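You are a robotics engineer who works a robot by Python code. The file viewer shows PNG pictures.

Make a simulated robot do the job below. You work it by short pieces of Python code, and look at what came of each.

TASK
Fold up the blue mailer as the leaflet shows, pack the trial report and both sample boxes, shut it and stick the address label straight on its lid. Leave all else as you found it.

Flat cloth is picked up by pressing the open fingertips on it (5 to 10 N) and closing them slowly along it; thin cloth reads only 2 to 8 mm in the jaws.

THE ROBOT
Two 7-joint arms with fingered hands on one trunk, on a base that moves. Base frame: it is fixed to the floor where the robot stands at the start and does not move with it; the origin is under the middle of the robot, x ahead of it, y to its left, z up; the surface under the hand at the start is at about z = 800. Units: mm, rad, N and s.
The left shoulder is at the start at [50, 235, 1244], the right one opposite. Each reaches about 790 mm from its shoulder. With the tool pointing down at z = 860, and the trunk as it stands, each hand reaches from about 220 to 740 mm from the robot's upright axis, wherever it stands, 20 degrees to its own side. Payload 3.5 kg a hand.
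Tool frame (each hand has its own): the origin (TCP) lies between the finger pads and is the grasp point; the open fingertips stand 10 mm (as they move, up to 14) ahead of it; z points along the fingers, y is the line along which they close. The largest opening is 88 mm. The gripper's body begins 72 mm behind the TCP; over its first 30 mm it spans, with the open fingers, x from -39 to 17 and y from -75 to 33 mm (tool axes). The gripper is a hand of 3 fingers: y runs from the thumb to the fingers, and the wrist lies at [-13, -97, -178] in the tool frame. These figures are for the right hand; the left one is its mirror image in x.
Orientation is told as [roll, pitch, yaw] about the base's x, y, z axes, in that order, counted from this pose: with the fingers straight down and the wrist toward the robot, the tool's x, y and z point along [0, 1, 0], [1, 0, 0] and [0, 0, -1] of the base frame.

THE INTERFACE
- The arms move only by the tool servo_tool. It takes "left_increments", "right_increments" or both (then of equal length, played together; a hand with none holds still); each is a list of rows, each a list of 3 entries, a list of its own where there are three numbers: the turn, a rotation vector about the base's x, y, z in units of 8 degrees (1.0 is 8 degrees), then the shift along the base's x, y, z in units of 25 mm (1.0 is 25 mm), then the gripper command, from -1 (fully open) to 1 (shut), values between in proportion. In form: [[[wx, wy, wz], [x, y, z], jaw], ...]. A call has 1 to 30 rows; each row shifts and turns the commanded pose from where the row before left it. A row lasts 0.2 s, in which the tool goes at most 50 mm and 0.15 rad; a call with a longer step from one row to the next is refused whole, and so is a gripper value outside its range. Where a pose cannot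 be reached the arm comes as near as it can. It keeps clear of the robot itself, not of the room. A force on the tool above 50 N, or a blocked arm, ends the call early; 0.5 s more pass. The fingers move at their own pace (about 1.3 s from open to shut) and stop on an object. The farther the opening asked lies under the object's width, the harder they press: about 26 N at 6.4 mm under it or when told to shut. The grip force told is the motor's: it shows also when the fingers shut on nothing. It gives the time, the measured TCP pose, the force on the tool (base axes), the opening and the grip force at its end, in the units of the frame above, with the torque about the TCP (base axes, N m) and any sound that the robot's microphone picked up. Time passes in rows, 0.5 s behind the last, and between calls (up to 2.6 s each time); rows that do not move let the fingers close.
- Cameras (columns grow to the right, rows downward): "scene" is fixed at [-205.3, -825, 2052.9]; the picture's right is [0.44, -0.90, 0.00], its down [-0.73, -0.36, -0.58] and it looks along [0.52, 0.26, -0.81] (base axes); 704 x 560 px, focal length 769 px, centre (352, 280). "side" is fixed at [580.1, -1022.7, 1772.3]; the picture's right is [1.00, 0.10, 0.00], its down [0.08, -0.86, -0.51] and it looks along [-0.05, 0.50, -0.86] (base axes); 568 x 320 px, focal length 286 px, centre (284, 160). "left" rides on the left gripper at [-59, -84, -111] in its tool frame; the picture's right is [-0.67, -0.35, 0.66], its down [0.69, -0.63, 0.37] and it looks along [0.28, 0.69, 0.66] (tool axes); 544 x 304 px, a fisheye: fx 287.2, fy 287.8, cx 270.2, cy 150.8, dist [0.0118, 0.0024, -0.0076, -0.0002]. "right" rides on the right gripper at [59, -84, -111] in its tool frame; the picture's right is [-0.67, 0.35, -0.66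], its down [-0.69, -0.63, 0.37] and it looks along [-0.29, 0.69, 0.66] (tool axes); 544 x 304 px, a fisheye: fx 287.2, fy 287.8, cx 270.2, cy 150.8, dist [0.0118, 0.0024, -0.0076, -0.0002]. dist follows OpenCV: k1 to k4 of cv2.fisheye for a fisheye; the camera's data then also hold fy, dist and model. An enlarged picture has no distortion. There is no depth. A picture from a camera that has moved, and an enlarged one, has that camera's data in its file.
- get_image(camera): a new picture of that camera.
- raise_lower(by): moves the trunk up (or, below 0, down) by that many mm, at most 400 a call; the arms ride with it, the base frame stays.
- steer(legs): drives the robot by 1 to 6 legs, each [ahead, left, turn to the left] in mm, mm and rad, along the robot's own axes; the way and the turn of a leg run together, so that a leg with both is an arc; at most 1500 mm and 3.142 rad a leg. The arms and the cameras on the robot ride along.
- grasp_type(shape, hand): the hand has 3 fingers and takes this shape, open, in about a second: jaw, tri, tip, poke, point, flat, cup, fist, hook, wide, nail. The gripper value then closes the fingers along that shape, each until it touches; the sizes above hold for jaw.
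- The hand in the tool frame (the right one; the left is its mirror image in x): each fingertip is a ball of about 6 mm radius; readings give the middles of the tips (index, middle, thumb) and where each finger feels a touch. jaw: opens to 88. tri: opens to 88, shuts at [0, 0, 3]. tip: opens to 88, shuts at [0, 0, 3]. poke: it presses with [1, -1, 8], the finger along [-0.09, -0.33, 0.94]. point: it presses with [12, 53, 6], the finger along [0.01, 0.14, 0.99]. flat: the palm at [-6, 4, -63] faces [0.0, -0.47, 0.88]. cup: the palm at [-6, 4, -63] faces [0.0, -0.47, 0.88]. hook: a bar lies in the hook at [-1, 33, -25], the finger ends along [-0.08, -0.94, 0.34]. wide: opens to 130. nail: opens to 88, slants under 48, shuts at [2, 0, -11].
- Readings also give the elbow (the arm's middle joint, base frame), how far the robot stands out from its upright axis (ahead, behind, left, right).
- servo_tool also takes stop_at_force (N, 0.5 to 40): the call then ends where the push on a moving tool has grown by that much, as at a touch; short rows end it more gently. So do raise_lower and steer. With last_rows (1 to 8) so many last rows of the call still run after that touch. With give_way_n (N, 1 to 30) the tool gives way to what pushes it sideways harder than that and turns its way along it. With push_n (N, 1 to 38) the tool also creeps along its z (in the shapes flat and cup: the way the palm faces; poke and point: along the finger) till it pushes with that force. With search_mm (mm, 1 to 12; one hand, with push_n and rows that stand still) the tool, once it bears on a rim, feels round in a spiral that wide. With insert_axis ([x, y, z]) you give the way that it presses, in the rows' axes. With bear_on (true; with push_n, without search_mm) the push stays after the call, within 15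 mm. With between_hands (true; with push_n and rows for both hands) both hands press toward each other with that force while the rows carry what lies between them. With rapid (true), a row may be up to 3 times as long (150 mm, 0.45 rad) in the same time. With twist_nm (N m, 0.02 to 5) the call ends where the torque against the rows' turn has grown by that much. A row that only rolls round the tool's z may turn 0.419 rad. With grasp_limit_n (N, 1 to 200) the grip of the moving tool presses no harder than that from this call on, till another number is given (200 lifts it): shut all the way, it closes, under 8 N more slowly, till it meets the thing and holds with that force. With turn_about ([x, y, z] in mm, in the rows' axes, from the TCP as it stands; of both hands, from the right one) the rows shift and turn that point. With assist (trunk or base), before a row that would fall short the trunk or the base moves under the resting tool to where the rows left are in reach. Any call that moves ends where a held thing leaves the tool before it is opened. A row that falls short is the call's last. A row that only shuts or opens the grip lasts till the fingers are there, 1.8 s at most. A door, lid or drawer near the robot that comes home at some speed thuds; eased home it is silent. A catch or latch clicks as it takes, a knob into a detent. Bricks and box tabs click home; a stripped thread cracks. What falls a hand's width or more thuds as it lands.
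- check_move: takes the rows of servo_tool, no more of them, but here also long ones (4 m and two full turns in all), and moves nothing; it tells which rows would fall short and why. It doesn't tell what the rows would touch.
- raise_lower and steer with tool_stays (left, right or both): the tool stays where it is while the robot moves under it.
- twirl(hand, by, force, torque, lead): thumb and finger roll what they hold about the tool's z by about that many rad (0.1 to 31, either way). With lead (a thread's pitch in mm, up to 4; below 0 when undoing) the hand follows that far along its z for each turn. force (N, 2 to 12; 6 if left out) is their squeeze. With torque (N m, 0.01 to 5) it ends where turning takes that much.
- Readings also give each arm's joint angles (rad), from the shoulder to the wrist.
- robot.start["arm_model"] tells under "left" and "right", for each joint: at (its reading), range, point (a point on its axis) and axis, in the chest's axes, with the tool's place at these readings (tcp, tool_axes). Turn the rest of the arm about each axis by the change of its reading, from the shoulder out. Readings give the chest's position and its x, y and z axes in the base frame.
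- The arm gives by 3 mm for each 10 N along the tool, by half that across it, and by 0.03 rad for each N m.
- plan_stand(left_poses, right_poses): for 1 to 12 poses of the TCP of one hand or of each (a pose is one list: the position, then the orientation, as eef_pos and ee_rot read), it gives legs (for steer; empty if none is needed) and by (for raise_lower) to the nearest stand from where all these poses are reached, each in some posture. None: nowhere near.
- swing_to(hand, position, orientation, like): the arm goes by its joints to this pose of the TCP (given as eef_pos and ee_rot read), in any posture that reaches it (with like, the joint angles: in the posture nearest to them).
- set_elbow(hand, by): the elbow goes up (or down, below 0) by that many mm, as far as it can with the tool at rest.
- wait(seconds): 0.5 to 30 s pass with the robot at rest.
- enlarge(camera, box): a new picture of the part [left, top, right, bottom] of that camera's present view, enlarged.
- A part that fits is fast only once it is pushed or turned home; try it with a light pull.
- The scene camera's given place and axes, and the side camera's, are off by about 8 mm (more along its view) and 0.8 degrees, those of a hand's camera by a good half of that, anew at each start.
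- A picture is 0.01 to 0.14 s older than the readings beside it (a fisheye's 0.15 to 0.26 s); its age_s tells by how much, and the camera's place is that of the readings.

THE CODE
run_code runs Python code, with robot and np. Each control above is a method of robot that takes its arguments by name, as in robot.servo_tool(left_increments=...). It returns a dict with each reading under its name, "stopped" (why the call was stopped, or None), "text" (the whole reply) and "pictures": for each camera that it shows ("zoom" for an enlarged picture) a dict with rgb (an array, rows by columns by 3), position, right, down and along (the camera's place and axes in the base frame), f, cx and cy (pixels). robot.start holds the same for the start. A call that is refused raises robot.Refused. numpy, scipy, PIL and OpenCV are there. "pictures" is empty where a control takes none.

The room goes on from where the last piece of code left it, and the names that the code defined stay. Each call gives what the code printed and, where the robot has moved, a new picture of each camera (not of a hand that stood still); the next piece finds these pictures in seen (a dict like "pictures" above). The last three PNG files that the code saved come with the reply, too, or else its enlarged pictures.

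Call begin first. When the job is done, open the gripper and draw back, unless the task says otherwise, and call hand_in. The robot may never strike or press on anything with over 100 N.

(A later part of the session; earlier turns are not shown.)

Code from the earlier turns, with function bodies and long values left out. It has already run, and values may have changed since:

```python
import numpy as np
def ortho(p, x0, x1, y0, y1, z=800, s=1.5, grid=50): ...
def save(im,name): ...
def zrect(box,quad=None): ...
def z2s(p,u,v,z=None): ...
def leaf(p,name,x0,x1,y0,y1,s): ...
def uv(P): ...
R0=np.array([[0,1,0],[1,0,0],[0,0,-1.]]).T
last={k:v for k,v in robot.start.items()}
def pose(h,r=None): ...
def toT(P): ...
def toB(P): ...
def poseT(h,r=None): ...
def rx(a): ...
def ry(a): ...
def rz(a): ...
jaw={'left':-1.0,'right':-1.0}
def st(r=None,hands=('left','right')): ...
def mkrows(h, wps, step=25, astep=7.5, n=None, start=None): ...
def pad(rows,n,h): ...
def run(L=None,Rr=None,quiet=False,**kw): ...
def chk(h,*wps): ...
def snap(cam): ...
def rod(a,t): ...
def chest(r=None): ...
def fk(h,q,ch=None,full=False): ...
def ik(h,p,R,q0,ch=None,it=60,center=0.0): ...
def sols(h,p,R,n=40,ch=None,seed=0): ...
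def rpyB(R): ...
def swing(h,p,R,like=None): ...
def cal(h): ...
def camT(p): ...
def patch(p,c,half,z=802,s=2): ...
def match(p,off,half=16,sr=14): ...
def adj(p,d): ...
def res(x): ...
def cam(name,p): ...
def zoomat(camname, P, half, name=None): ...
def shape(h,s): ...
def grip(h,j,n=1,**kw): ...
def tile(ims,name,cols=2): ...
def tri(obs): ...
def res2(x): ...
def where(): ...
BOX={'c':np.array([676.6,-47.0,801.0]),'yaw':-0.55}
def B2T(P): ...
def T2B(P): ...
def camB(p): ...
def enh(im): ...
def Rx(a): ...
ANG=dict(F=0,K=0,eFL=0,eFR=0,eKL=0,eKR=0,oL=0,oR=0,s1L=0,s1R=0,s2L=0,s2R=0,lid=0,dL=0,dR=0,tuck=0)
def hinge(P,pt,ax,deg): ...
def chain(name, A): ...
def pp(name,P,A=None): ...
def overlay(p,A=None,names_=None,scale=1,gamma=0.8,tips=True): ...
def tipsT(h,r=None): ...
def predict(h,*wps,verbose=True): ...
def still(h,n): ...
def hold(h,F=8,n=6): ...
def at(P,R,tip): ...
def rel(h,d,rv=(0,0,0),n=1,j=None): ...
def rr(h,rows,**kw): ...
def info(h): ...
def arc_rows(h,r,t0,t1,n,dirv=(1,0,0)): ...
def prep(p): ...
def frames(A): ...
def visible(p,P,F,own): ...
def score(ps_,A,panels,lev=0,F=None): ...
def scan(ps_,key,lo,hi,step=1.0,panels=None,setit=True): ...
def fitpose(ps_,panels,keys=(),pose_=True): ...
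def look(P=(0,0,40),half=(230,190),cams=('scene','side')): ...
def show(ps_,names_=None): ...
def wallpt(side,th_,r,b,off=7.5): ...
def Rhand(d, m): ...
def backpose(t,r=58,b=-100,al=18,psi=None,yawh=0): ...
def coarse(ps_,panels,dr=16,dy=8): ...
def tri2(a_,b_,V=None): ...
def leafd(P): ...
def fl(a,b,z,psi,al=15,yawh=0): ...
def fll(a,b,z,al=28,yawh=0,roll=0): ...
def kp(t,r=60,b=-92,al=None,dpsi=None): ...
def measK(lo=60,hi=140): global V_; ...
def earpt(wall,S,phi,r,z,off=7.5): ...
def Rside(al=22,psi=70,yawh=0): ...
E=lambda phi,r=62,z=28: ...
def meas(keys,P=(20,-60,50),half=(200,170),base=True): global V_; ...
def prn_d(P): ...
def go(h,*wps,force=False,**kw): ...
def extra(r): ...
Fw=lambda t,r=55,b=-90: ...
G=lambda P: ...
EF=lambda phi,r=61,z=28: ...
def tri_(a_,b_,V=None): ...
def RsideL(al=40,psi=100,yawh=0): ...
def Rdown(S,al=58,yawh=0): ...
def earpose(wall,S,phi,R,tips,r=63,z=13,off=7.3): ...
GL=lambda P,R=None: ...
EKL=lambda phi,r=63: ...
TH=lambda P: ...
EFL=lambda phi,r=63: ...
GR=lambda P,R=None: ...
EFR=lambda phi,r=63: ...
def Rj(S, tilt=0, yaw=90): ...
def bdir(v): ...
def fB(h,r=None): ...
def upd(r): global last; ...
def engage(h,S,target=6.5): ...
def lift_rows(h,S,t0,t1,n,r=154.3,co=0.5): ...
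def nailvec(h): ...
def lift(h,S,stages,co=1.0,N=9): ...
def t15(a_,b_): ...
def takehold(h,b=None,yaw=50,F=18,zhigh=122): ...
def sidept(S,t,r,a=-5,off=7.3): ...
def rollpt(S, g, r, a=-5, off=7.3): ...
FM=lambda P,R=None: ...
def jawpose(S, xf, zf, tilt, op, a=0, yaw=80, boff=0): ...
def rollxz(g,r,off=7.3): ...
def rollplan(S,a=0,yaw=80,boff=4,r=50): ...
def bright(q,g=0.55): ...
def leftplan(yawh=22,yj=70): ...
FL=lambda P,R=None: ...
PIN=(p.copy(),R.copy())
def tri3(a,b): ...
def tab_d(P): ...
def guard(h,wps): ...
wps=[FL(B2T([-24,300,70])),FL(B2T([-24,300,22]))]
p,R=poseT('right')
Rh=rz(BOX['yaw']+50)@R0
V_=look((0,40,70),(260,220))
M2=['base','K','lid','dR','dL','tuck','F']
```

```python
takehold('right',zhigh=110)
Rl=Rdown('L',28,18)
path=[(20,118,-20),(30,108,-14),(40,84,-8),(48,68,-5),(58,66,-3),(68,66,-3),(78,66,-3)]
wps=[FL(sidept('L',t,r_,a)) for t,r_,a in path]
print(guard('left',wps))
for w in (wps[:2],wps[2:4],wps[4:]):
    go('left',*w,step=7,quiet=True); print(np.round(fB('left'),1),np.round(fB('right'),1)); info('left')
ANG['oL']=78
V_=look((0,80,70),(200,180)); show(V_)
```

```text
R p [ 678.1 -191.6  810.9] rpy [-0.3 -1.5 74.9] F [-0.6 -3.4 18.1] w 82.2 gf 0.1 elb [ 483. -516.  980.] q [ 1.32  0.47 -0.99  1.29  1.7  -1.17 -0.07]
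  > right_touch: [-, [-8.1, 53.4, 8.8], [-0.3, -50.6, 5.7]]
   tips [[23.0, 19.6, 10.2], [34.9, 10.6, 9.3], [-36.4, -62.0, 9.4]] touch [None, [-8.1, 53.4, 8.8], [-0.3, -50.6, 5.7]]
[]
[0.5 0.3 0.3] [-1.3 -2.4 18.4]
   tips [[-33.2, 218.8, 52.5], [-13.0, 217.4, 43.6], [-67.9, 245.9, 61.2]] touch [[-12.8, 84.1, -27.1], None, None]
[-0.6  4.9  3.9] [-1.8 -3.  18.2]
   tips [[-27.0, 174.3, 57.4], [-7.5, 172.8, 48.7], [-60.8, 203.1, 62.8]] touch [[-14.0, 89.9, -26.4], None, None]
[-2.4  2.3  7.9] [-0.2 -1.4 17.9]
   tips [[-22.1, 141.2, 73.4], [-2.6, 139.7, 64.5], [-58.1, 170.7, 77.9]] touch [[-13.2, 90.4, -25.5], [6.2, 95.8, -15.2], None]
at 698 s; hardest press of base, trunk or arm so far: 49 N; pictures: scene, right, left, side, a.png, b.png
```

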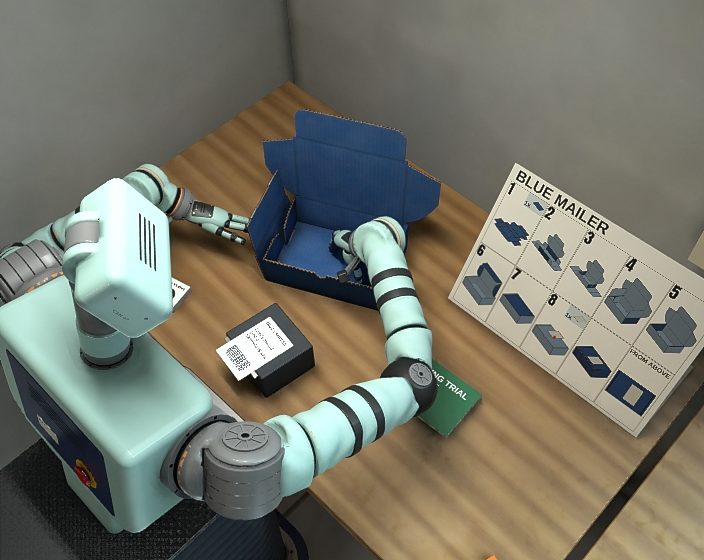

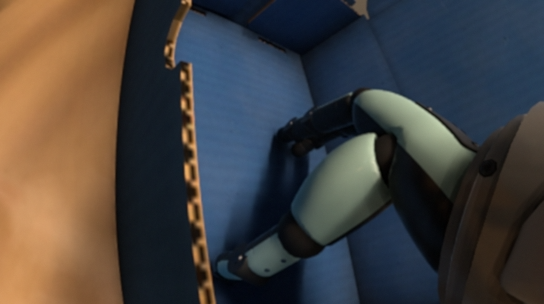

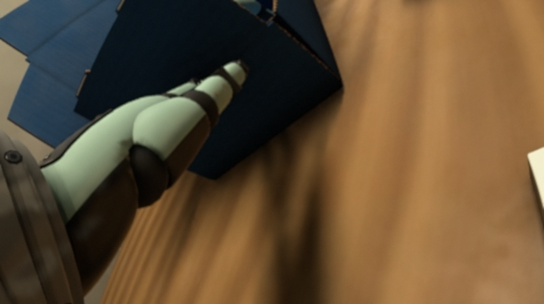

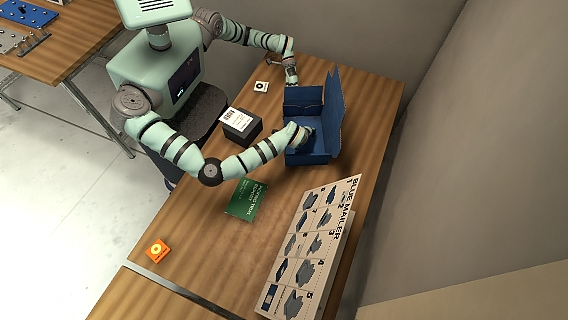

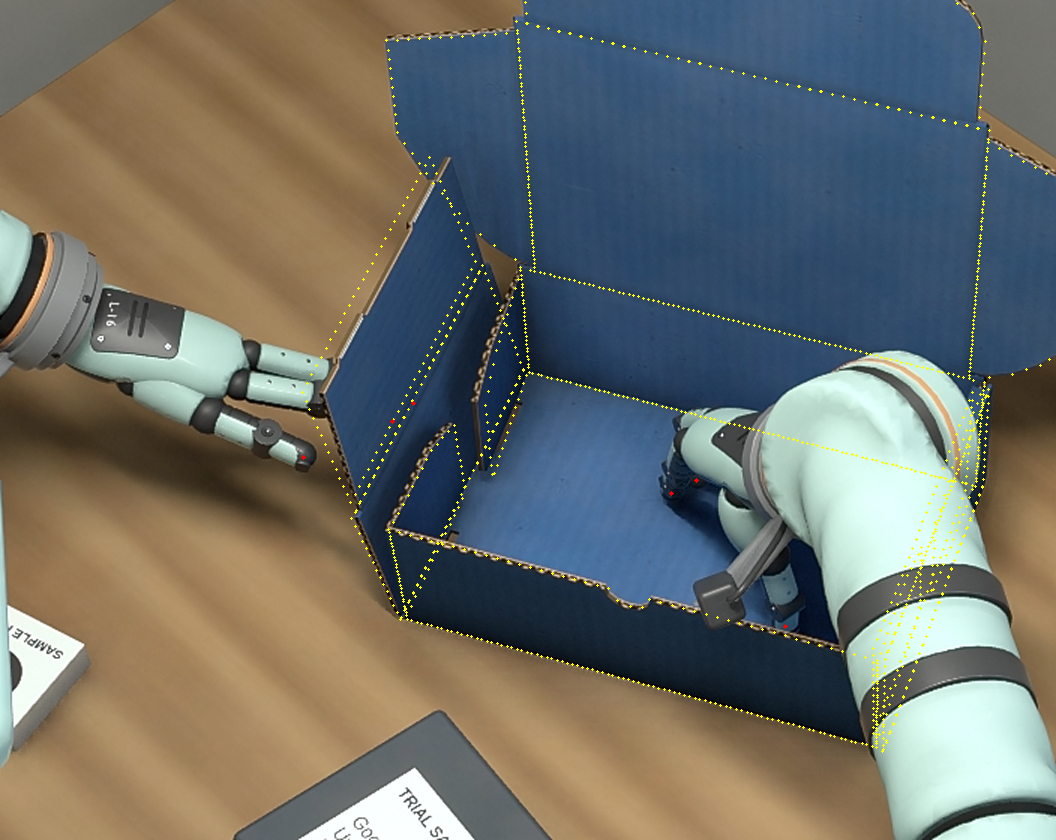

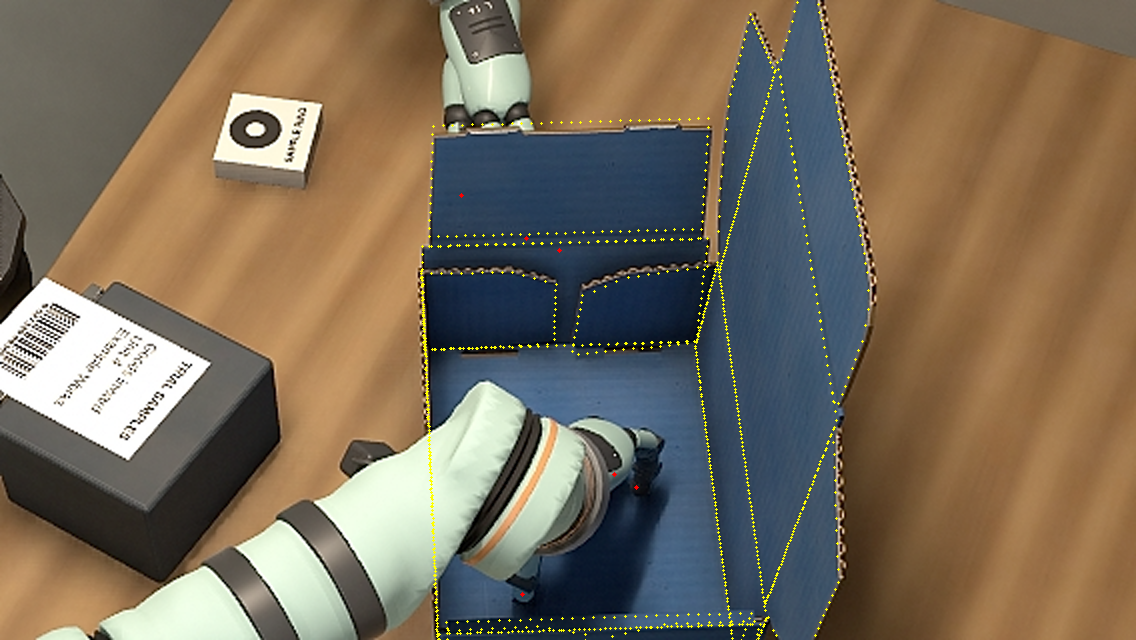

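```python
go('left',FL(sidept('L',85,64,-3)),FL(sidept('L',91.5,64,-3)),step=3,quiet=True); print(np.round(fB('left'),1),np.round(fB('right'),1)); info('left')
p,R=poseT('left')
go('left',(p+bdir([-5,60,28]),R),step=12,quiet=True)
shape('left','jaw'); info('left')
yj=74
W=rollplan('L',2,yj,0)
pre=jawpose('L',-75,105,30,88,2,yj,0); mid=jawpose('L',-35,120,30,88,2,yj,0)
print(guard('left',[pre,mid]+list(W.values()))); o=predict('left',pre,W[0],W[60],W[90],W[135],W[180])
```

```text
[-1.5  8.6  2.5] [ 1.2 -2.2 17.2]
   tips [[-21.8, 132.1, 62.6], [-0.2, 129.6, 67.0], [-56.2, 158.1, 75.2]] touch [None, [6.1, 96.5, -19.2], None]
left jaw [[-5.4, 48.8, 2.1], [8.2, 52.9, 3.7], [-8.1, -43.0, 4.2]] 81.2
  > right_touch: [-, [-8.5, 51.8, 9.4], [3.9, -51.0, 7.9]]
   tips [[-31.7, 215.1, 61.6], [-17.4, 215.3, 60.9], [-62.4, 299.1, 40.4]] touch None
['table -46']
left err 0.000 elbow [202. 220. 865.] wrist [459. 184. 989.] q [ 0.12  0.76  0.33  2.13  1.9  -1.29 -0.26]
left err 0.000 elbow [258. 214. 869.] wrist [ 487.  122. 1017.] q [ 0.31  0.77  0.15  2.18  1.7  -1.25 -0.01]
left err 0.000 elbow [284. 185. 853.] wrist [508.  77. 997.] q [ 0.4   0.67 -0.    2.14  1.51 -1.22  0.03]
left err 0.000 elbow [309. 177. 858.] wrist [526.  51. 998.] q [ 0.49  0.66 -0.09  2.09  1.44 -1.28  0.12]
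left err 0.001 elbow [343. 185. 885.] wrist [ 550.   27. 1008.] q [ 0.62  0.74 -0.25  2.03  1.46 -1.48  0.32]
left err 0.000 elbow [363. 190. 906.] wrist [ 569.   18. 1010.] q [ 0.71  0.8  -0.35  1.95  1.54 -1.63  0.42]
at 704 s; hardest press of base, trunk or arm so far: 49 N; pictures: scene, left, side
```

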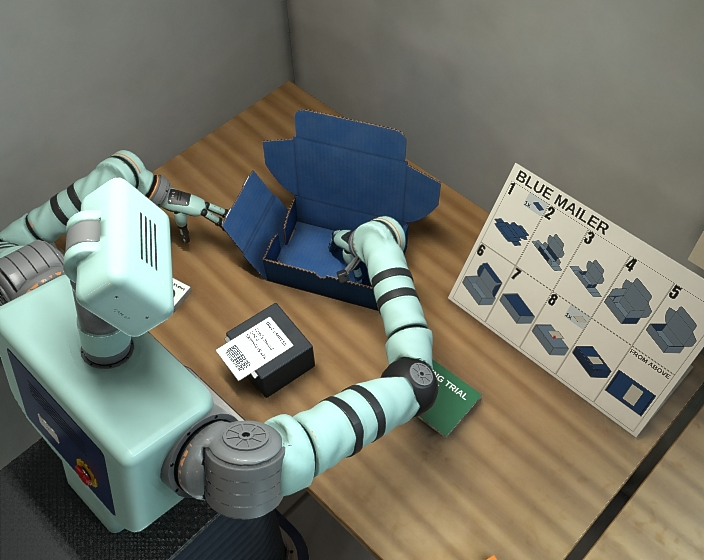

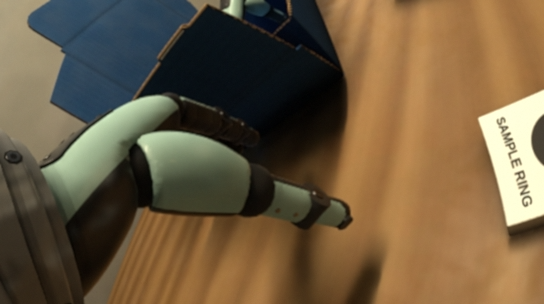

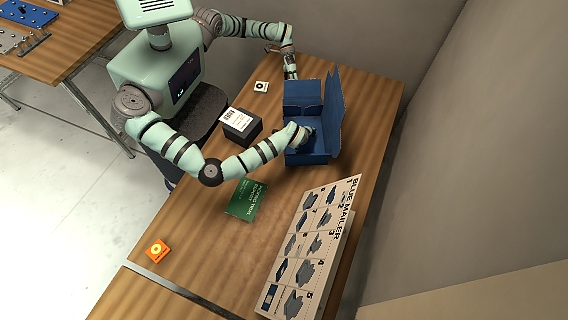

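```python
go('left',pre,step=15,astep=5)
r=upd(robot.set_elbow(hand='left',by=70)); st(r,['left']); extra(r)
print(guard('left',[mid]+list(W.values()))); o=predict('left',W[0],W[60],W[90],W[135],W[180])
```

```text
L p [562.6  40.8 881.4] rpy [ -0.1 -30.3 -49.4] F [ 0.4  0.4 -0.9] w 84.5 gf 0.0 elb [198. 218. 866.] q [ 0.12  0.76  0.32  2.12  1.91 -1.29 -0.27]
  > right_touch: [-, [-7.3, 52.6, 8.8], [3.6, -51.4, 6.9]]
L p [562.9  41.  881.6] rpy [ -0.  -30.1 -49.4] F [0.2 0.8 0.6] w 84.5 gf 0.3 elb [192. 269. 934.] q [ 0.03  1.04  0.19  2.12  1.96 -0.91 -0.42]
  > right_touch: [-, [-7.5, 52.8, 9.5], [4.1, -50.4, 7.1]]
[]
left err 0.000 elbow [249. 272. 947.] wrist [ 485.  124. 1017.] q [ 0.28  1.11 -0.03  2.18  1.7  -0.83 -0.08]
left err 0.000 elbow [287. 250. 927.] wrist [506.  78. 998.] q [ 0.44  1.02 -0.23  2.14  1.47 -0.82  0.06]
left err 0.000 elbow [315. 237. 926.] wrist [524.  53. 999.] q [ 0.55  0.98 -0.33  2.1   1.4  -0.91  0.18]
left err 0.000 elbow [351. 230. 950.] wrist [ 548.   29. 1009.] q [ 0.73  1.01 -0.49  2.03  1.45 -1.16  0.36]
left err 0.000 elbow [371. 226. 967.] wrist [ 567.   20. 1011.] q [ 0.84  1.02 -0.6   1.96  1.55 -1.33  0.42]
at 709 s; hardest press of base, trunk or arm so far: 49 N; pictures: scene, left, side
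```

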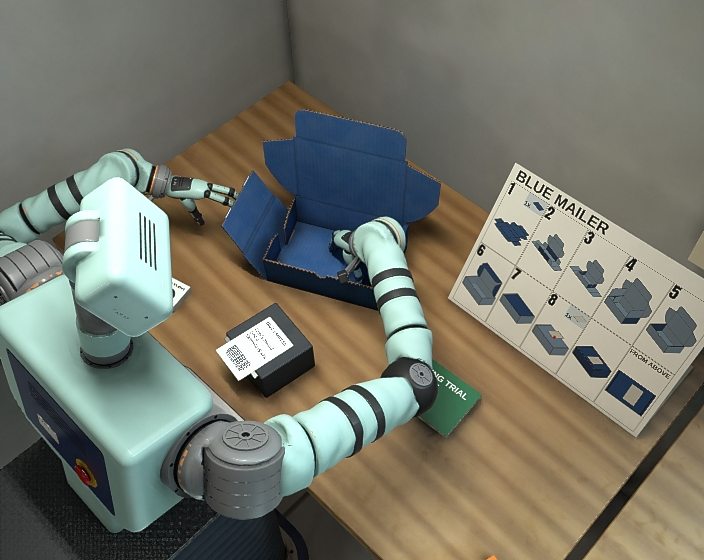

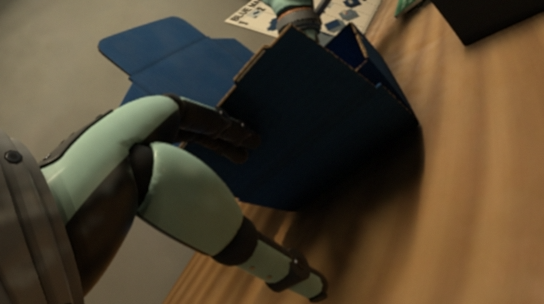

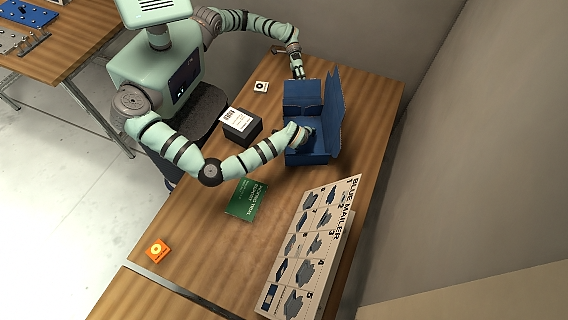

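```python
go('left',mid,W[0],step=8,astep=5); info('left')
for g in (20,40,60,75,90,105):
    go('left',W[g],step=5,astep=3,quiet=True); print(g,np.round(fB('left'),1),np.round(fB('right'),1),last['left_grip_width'],np.round(toT(last['left_elbow']))); info('left')
ANG['oL']=90; ANG['s1L']=52; ANG['s2L']=52
V_=look((0,80,60),(150,140)); show(V_)
```

```text
L p [588.1 -19.6 911.6] rpy [ -0.  -30.1 -49.4] F [ 0.4 -0.3 -0.6] w 84.5 gf 0.1 elb [250. 263. 945.] q [ 0.28  1.09 -0.02  2.18  1.7  -0.85 -0.08]
  > left_touch: [-, [4.9, 55.6, 4.3], -]
  > right_touch: [-, [-7.8, 52.8, 9.1], [4.4, -50.8, 7.4]]
   tips [[-8.2, 132.7, 129.8], [7.5, 131.5, 133.7], [-25.5, 212.8, 85.7]] touch [None, [4.9, 55.6, 4.3], None]
20 [-0.2  1.4 -0.1] [ 0.3 -2.1 18.2] 87.7 [265. 259. 939.]
   tips [[-4.3, 109.0, 131.8], [9.6, 112.3, 132.1], [-23.3, 193.7, 83.6]] touch [[-8.5, 55.4, 6.4], None, None]
40 [0.6 1.8 0. ] [-0.4 -1.3 17.2] 87.6 [276. 253. 931.]
   tips [[-5.0, 91.8, 125.2], [9.1, 96.6, 124.7], [-24.3, 177.7, 76.2]] touch [[-8.1, 55.6, 4.6], None, None]
60 [-0.2  0.9  1.1] [-0.7 -2.3 20.2] 85.4 [288. 241. 918.]
   tips [[-8.0, 74.9, 114.7], [6.7, 78.4, 113.4], [-26.3, 159.4, 64.4]] touch [None, [5.9, 52.9, 8.7], None]
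75 [-0.7 -0.   2.4] [-0.3 -1.8 16.9] 85.4 [297. 235. 920.]
   tips [[-4.5, 71.7, 104.7], [10.3, 73.0, 104.2], [-23.5, 158.1, 57.8]] touch [None, [5.4, 54.1, 9.2], None]
90 [-0.6  1.6  3. ] [-0.  -0.8 18.4] 57.4 [318. 227. 918.]
   tips [[-4.9, 66.0, 89.9], [9.3, 70.6, 90.1], [-17.7, 129.4, 60.8]] touch [None, [6.3, 35.3, 9.7], [-1.5, -31.7, 5.1]]
105 [-0.2  4.6  4.6] [ 2.1 -2.3 16.3] 51.6 [336. 223. 932.]
   tips [[-5.1, 67.1, 77.3], [8.9, 69.7, 78.3], [-15.9, 126.4, 57.7]] touch [[-5.0, 28.0, 7.3], [12.6, 31.6, 9.3], [0.1, -28.9, 3.9]]
at 721 s; hardest press of base, trunk or arm so far: 49 N; pictures: scene, left, side, a.png, b.png
```

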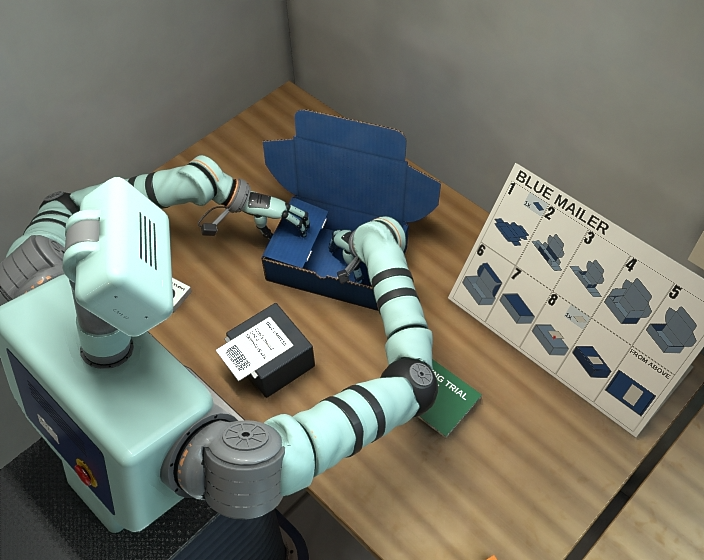

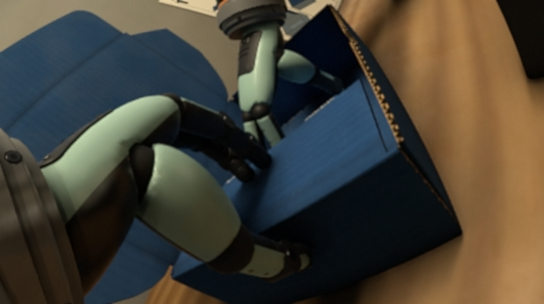

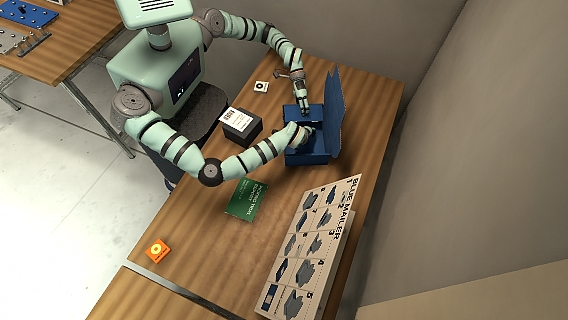

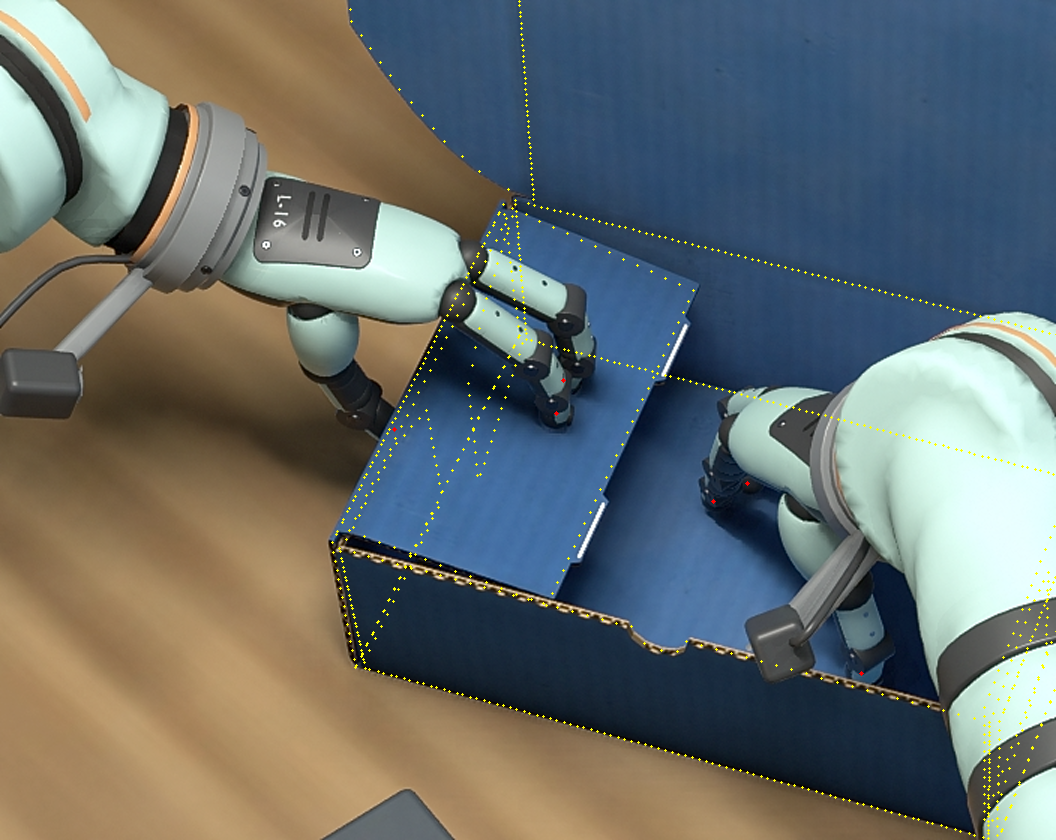

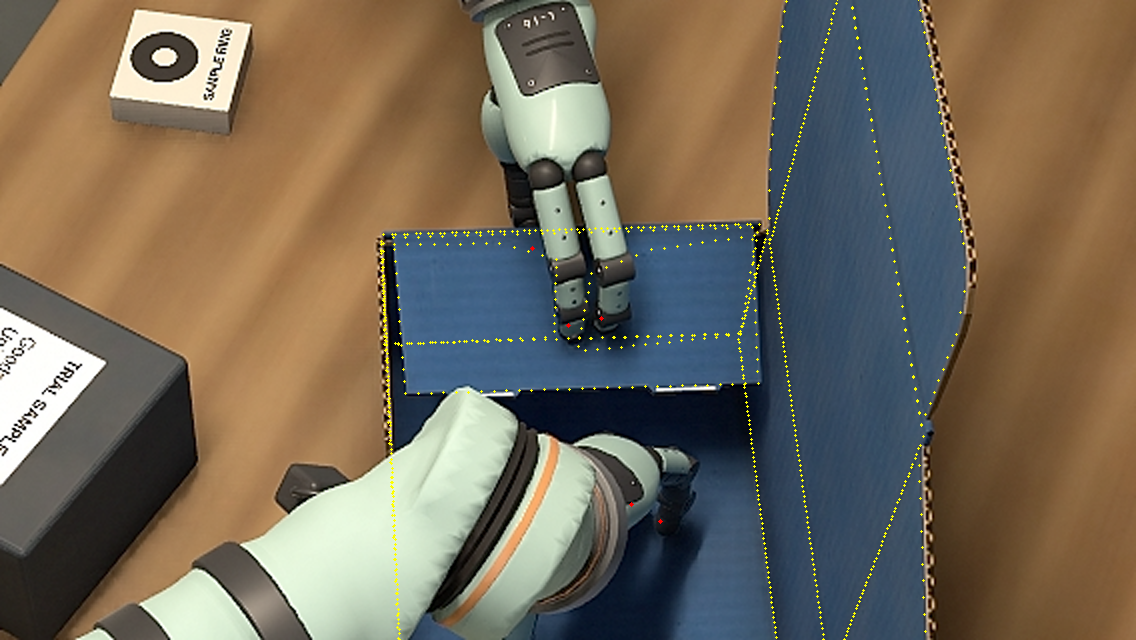

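```python
W=rollplan('L',2,yj,1.0)
def rep(h,tag=''):
    o='right' if h=='left' else 'left'
    print(tag,np.round(fB(h),1),np.round(fB(o),1),'w',last[h+'_grip_width'],'gf',last[h+'_finger_force'],np.round(T2B(tipsT(h))).tolist(),[l for l in last['text'].split('\n') if 'heard' in l])
for g in (120,135,150):
    go('left',W[g],step=3,astep=3,quiet=True); rep('left',g)
p,R,j=W[165]; go('left',(p+[0,0,1.5],R,j),step=2,astep=2,quiet=True); rep('left',165)
ax=-bdir([1,0,0])
rr('left',rel('left',bdir([0,3,1.5]),rv=ax*4,n=3,j=1.0)+still('left',2),quiet=True,grasp_limit_n=200); rep('left')
for i in range(5):
    if last['left_grip_width']<12.5: break
    rr('left',rel('left',bdir([0,0.8,0.8]),rv=ax*3.5,n=3,j=1.0)+still('left',2),quiet=True); rep('left')
q=zoomat('right',B2T([0,108,3]),45); save(bright(q),'a.png')
```

```text
120 [-0.   1.1  3.7] [-0.3 -0.3 18.8] w 50.0 gf 1.6 [[-6.0, 68.0, 61.0], [9.0, 73.0, 63.0], [-16.0, 128.0, 47.0]] []
135 [-1.7  2.1  3.4] [-0.4 -2.  18.5] w 41.4 gf 2.6 [[-5.0, 77.0, 52.0], [9.0, 78.0, 52.0], [-14.0, 127.0, 43.0]] []
150 [-1.2  4.9  6.7] [-0.  -1.7 18.8] w 30.3 gf 4.0 [[-9.0, 89.0, 43.0], [6.0, 90.0, 42.0], [-13.0, 127.0, 38.0]] []
165 [-2.8  2.7  5.9] [-1.1 -0.8 19.1] w 24.1 gf 8.1 [[-6.0, 93.0, 36.0], [9.0, 95.0, 36.0], [-10.0, 126.0, 35.0]] []
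 [-1.9  0.5  2.9] [-0.1 -1.5 18.8] w 23.4 gf 12.9 [[-5.0, 95.0, 37.0], [9.0, 97.0, 37.0], [-9.0, 129.0, 33.0]] []
 [-2.2 -1.  -0.1] [-0.5 -0.6 18.1] w 23.5 gf 0.1 [[-4.0, 95.0, 37.0], [10.0, 96.0, 38.0], [-8.0, 128.0, 31.0]] []
 [-1.3 -0.6 -0.8] [-0.  -0.6 18.6] w 22.8 gf 0.1 [[-4.0, 97.0, 39.0], [10.0, 97.0, 39.0], [-8.0, 128.0, 33.0]] []
 [-0.3 -0.5 -0.2] [-0.4 -0.8 18.6] w 22.8 gf 0.1 [[-5.0, 97.0, 40.0], [11.0, 96.0, 40.0], [-7.0, 127.0, 32.0]] []
 [-0.6 -0.6 -1.2] [-0.5 -1.6 18.9] w 22.2 gf 0.0 [[-5.0, 100.0, 42.0], [11.0, 99.0, 42.0], [-4.0, 129.0, 32.0]] []
 [-0.9 -0.7 -0.5] [ 0.6 -0.9 18.2] w 23.3 gf 0.1 [[-4.0, 99.0, 44.0], [11.0, 99.0, 43.0], [-7.0, 128.0, 33.0]] []
at 738 s; hardest press of base, trunk or arm so far: 49 N; pictures: scene, left, side, a.png
```

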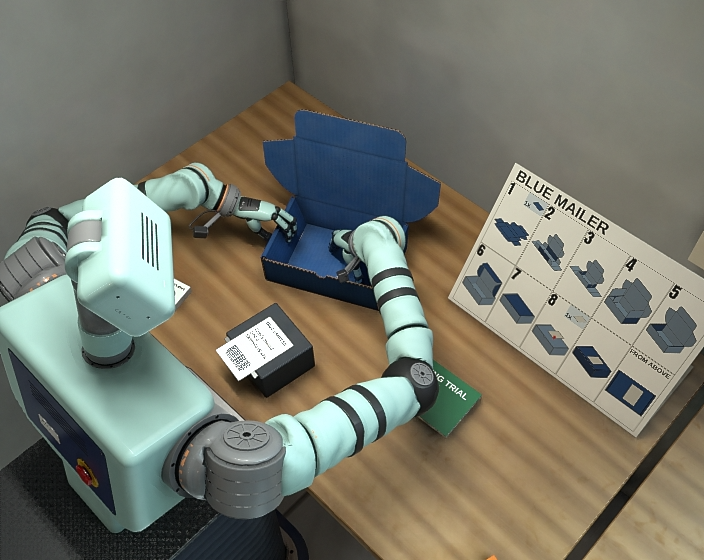

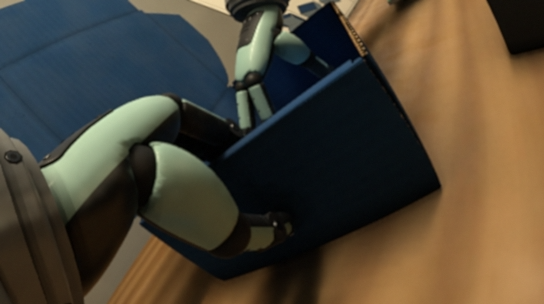

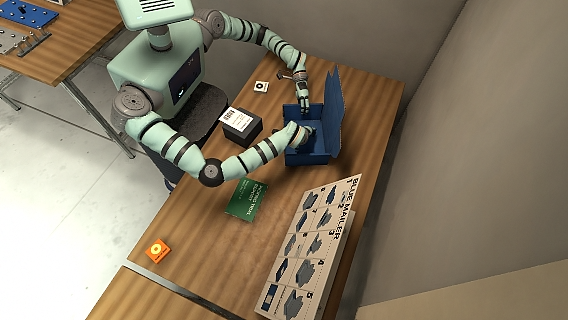

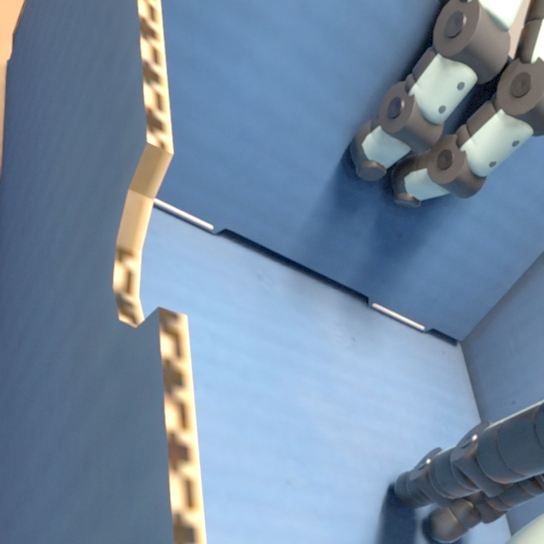

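```python
p,R,j=W[165]; go('left',(p+[0,0,1.0]+bdir([0,1.5,0]),R,j),step=2,astep=3,quiet=True); rep('left',165)
jaw['left']=1.0
rr('left',rel('left',bdir([0,1.0,2.0]),rv=ax*3,n=3)+still('left',2),quiet=True); rep('left')
for i in range(5):
    if last['left_grip_width']<12.5: break
    rr('left',rel('left',bdir([0,0.9,0.8]),rv=ax*3.5,n=3)+still('left',2),quiet=True); rep('left')
q=zoomat('right',B2T([0,108,3]),45); save(bright(q),'a.png')
```

```text
165 [0.1 1.1 2. ] [ 0.3 -1.6 18.8] w 20.2 gf 1.1 [[-3.0, 95.0, 33.0], [11.0, 96.0, 34.0], [-7.0, 129.0, 32.0]] []
 [-1.8  4.3 -0.2] [ 0.3 -1.5 17.8] w 17.3 gf 25.8 [[-5.0, 103.0, 35.0], [9.0, 102.0, 36.0], [-5.0, 126.0, 34.0]] []
 [-0.4  5.1  0.1] [ 0.2 -2.6 17.9] w 15.9 gf 26.4 [[-4.0, 104.0, 36.0], [10.0, 104.0, 37.0], [-4.0, 127.0, 33.0]] []
 [-1.3  6.4 -0.9] [ 0.2 -2.6 18.3] w 14.6 gf 26.0 [[-5.0, 107.0, 38.0], [9.0, 107.0, 38.0], [-5.0, 127.0, 33.0]] []
 [-1.3  5.3 -3.3] [ 1.2 -3.1 18.7] w 10.9 gf 25.8 [[-6.0, 110.0, 38.0], [9.0, 110.0, 38.0], [-4.0, 126.0, 35.0]] []
at 747 s; hardest press of base, trunk or arm so far: 49 N; pictures: scene, left, side, a.png
```

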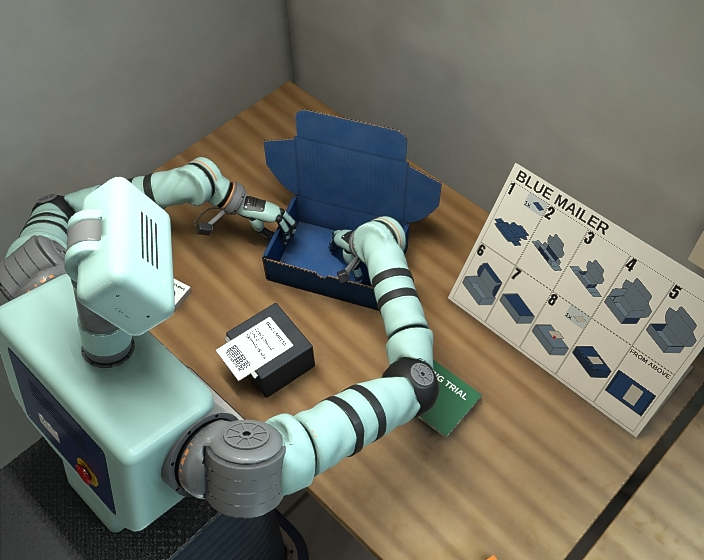

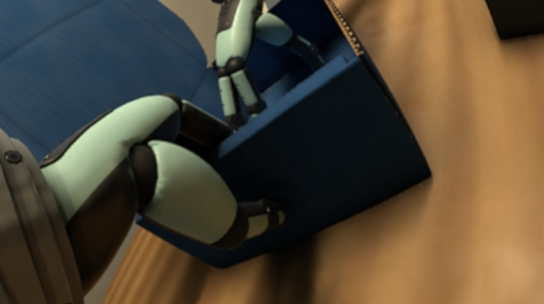

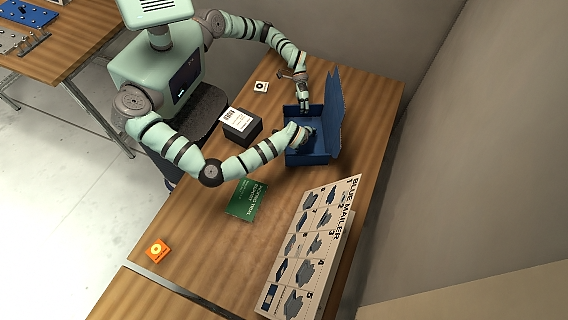

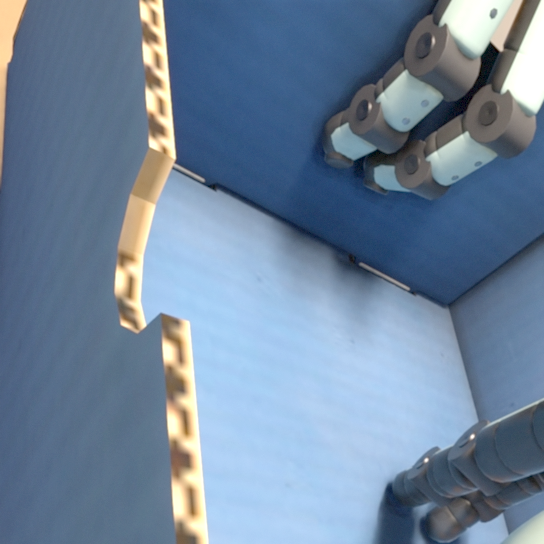

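```python
for i in range(3):
    rr('left',rel('left',bdir([0,0.5,-2.0]),rv=-ax*5,n=3)+still('left',2),quiet=True); rep('left')
grip('left',0.55,n=3,quiet=True); rep('left')
grip('left',0.1,n=3,quiet=True); rep('left')
q=zoomat('right',B2T([0,112,3]),40); save(bright(q),'a.png')
```

```text
[-2.1  4.7 -0. ] [ 0.8 -3.8 18.6] w 9.8 gf 26.0 [[-4.0, 109.0, 38.0], [8.0, 110.0, 37.0], [-4.0, 126.0, 35.0]] []
 [-2.6  2.6 -0.2] [ 1.1 -3.2 18.3] w 9.7 gf 25.5 [[-4.0, 108.0, 36.0], [8.0, 108.0, 36.0], [-4.0, 125.0, 35.0]] []
 [-2.6 -0.1  4.2] [ 2.1 -3.  18.4] w 9.9 gf 26.3 [[-4.0, 108.0, 35.0], [8.0, 109.0, 35.0], [-4.0, 125.0, 35.0]] ['heard: click, click, click, click']
 [-0.3 -0.2 -0.2] [ 1.5 -2.1 18. ] w 20.1 gf 0.1 [[-4.0, 102.0, 34.0], [9.0, 105.0, 35.0], [-7.0, 133.0, 34.0]] ['heard: click, click, click, click']
 [-0.2 -0.2  0.1] [ 1.5 -2.2 19. ] w 38.9 gf 0.0 [[-1.0, 92.0, 35.0], [13.0, 95.0, 35.0], [-11.0, 143.0, 33.0]] []
at 757 s; hardest press of base, trunk or arm so far: 49 N; pictures: scene, left, side, a.png
```

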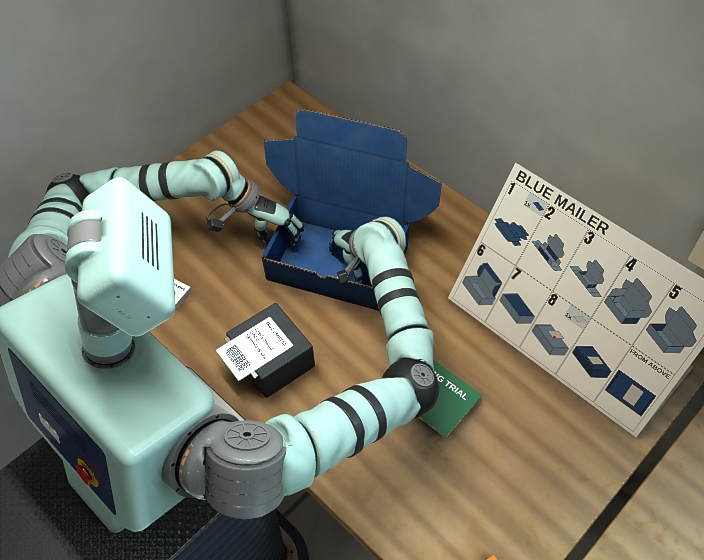

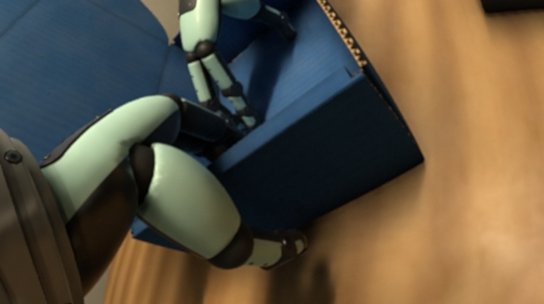

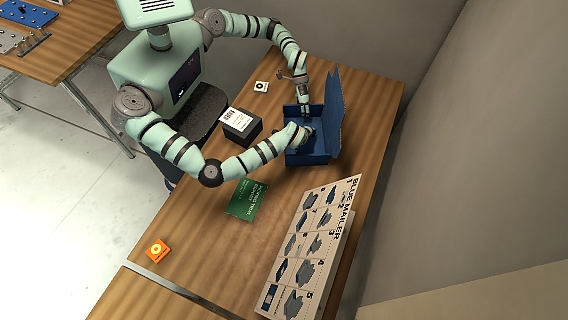

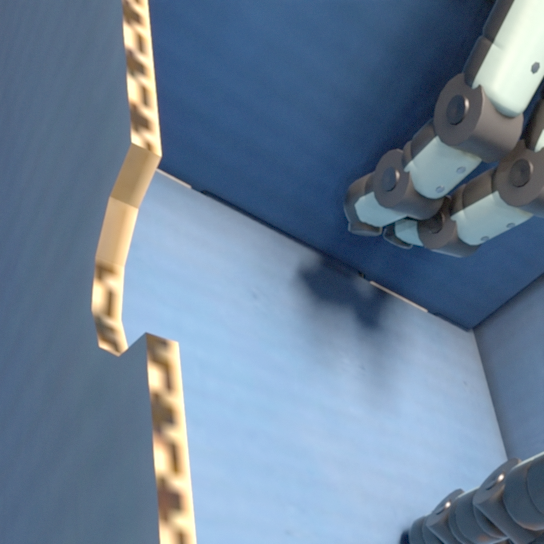

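```python
p,R=poseT('left')
go('left',(p+[0,0,50],R),(p+bdir([-40,30,130]),R),step=15,quiet=True)
ANG.update(oL=90,s1L=90,s2L=90,eKL=90,eFL=90,eFR=90,eKR=90)
M2=['base','K','lid','dR','dL','tuck','F']
V_=look((40,0,160),(240,230)); fitpose(V_,M2,keys=['K','F','lid','tuck']); show(V_)
def lidframe():
    K=np.radians(ANG['K']); H=np.array([80.5+74.5*np.cos(K),0.8+74.5*np.sin(K)]); ph=ANG['K']-90+ANG['lid']
    return H,ph
def tuckpt(th,r,b=0,ph=None,off=0):
    H,p0=lidframe(); ph=p0 if ph is None else ph; f=np.radians(ph); t=np.radians(ph+th)
    C=H+158*np.array([-np.sin(f),np.cos(f)]); P=C+r*np.array([-np.sin(t),np.cos(t)])+off*np.array([np.cos(t),np.sin(t)])
    return B2T([P[0],b,P[1]])
def Rt(tilt,yh=0): return rz(BOX['yaw']+yh)@ry(-tilt)@R0
def tuckplan(b=45,yh=-12,r=57):
    return [(at(tuckpt(th,r,b),Rt(t,yh),[0,0,3]),Rt(t,yh)) for th,t in ((0,15),(15,27),(30,38),(45,48),(60,57),(75,65),(88,71),(98,75))]
for b,yh in ((45,-12),(60,-20)):
    TP=tuckplan(b,yh); pre=(TP[0][0]+[0,0,50],TP[0][1]); pre0=(pre[0]+bdir([-110,40,0]),pre[1])
    print(guard('left',[pre0,pre]+TP)); predict('left',pre0,pre,TP[0],TP[4],TP[-1])
```

```text
box [ 673.39 -170.52  800.  ] 24.56 {'K': np.float64(86.3), 'F': np.float64(88.4), 'lid': np.float64(0.3), 'tuck': np.float64(-0.4)}
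[]
left err 0.000 elbow [ 440.  160. 1216.] wrist [ 487. -113. 1291.] q [ 1.99  1.11 -1.05  2.05  1.99 -2.28  2.31]
left err 0.000 elbow [ 479.  123. 1167.] wrist [ 604. -104. 1291.] q [ 1.82  0.91 -0.9   1.6   1.61 -2.1   1.85]
left err 0.000 elbow [ 479.  134. 1140.] wrist [ 604. -104. 1241.] q [ 1.72  0.92 -0.92  1.69  1.52 -2.04  1.89]
left err 0.000 elbow [ 475.  148. 1080.] wrist [ 495. -139. 1083.] q [ 1.52  0.92 -1.19  2.2   0.71 -2.29  2.37]
left err 0.000 elbow [ 474.  139. 1040.] wrist [ 491. -142.  983.] q [ 1.43  0.85 -1.43  2.13  0.26 -2.39  2.54]
[]
left err 0.000 elbow [ 429.  186. 1195.] wrist [ 480.  -80. 1291.] q [ 1.87  1.19 -0.9   2.11  1.92 -2.15  2.08]
left err 0.000 elbow [ 469.  148. 1154.] wrist [ 597.  -71. 1291.] q [ 1.74  0.98 -0.81  1.67  1.59 -1.98  1.65]
left err 0.000 elbow [ 467.  159. 1127.] wrist [ 597.  -71. 1241.] q [ 1.63  0.99 -0.83  1.76  1.5  -1.92  1.68]
left err 0.000 elbow [ 447.  186. 1053.] wrist [ 486.  -97. 1083.] q [ 1.34  1.02 -1.01  2.29  0.49 -1.96  2.09]
left err 0.000 elbow [ 439.  182. 1010.] wrist [ 483. -100.  983.] q [ 1.22  0.96 -1.24  2.22 -0.09 -1.97  2.26]
at 762 s; hardest press of base, trunk or arm so far: 49 N; pictures: scene, left, side, a.png, b.png
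```

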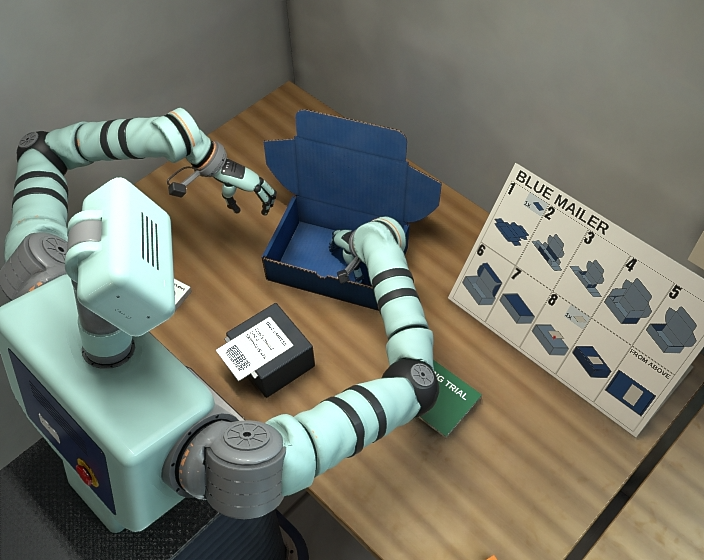

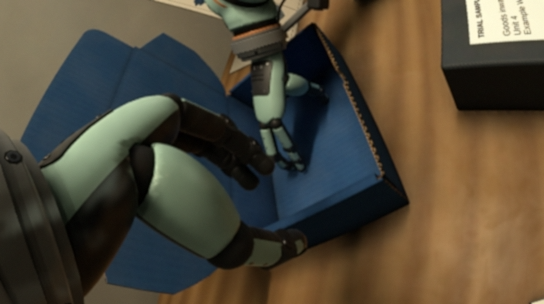

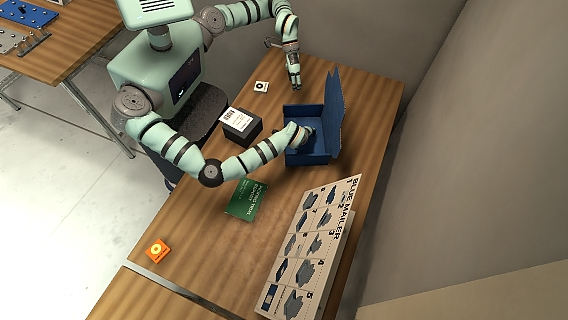

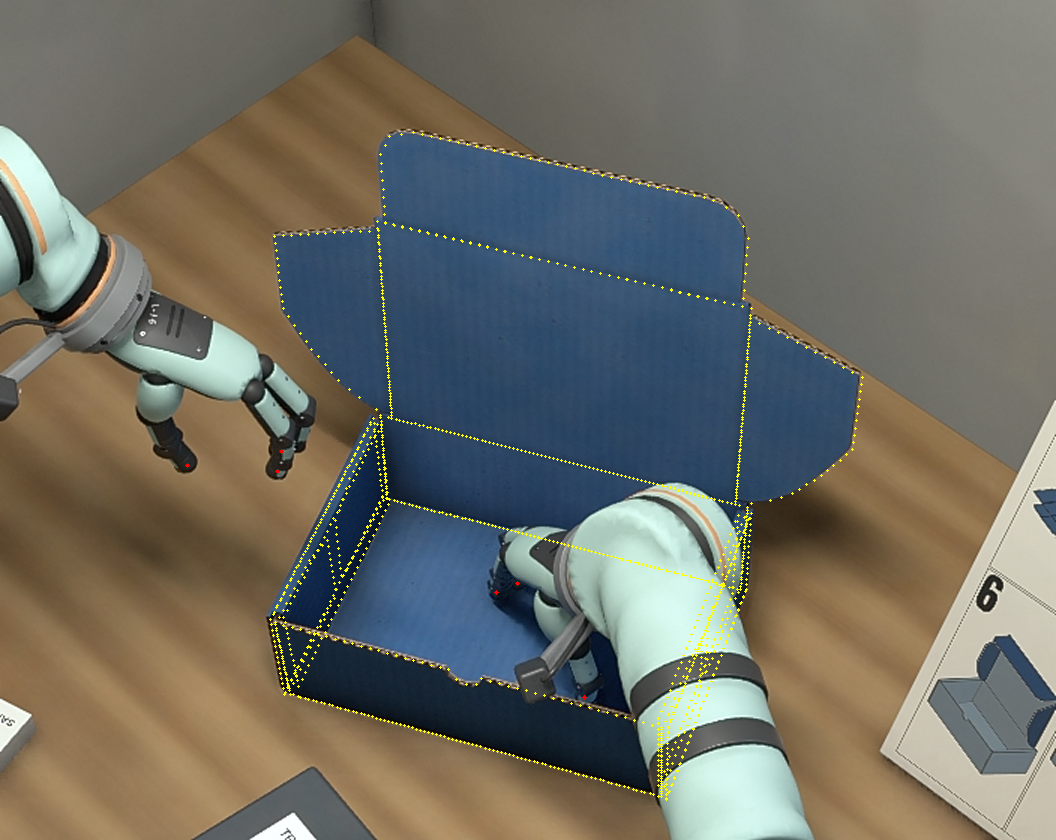

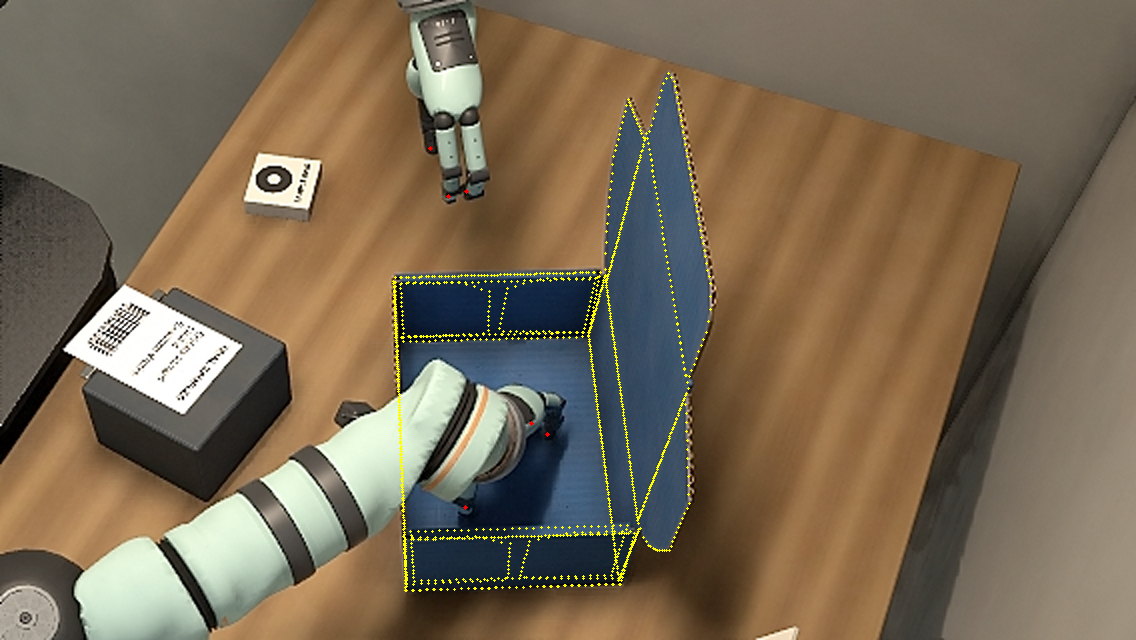

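```python
TP=tuckplan(55,-17); pre=(TP[0][0]+[0,0,50],TP[0][1]); pre0=(pre[0]+bdir([-110,40,0]),pre[1])
go('left',pre0,step=25,astep=6,quiet=True)
go('left',pre,step=20,astep=6)
cm=robot.check_move(left_increments=mkrows('left',TP,30,7.5)); print(cm['text'][:600])
go('left',TP[0],step=8,stop_at_force=4,quiet=True); info('left')
V_=look((90,50,280),(110,100)); show(V_)
```

```text
L p [ 738.3  -79.2 1142.5] rpy [  0.1 -15.1   7.7] F [ 0.  -0.5  0.1] w 39.0 gf 0.1 elb [ 467.  136. 1166.] q [ 1.79  0.97 -0.88  1.65  1.6  -2.    1.73]
  > right_touch: [-, [-8.1, 53.0, 9.0], [3.6, -50.2, 7.1]]
every row is in reach
left fingertips at the last pose, as now bent (base frame): [[632.0, -306.0, 1054.0], [634.0, -291.0, 1054.0], [618.0, -298.0, 1004.0]]
   tips [[120.9, 44.2, 297.0], [125.8, 57.6, 297.2], [74.4, 62.8, 284.2]] touch None
at 771 s; hardest press of base, trunk or arm so far: 49 N; pictures: scene, left, side, a.png, b.png
```

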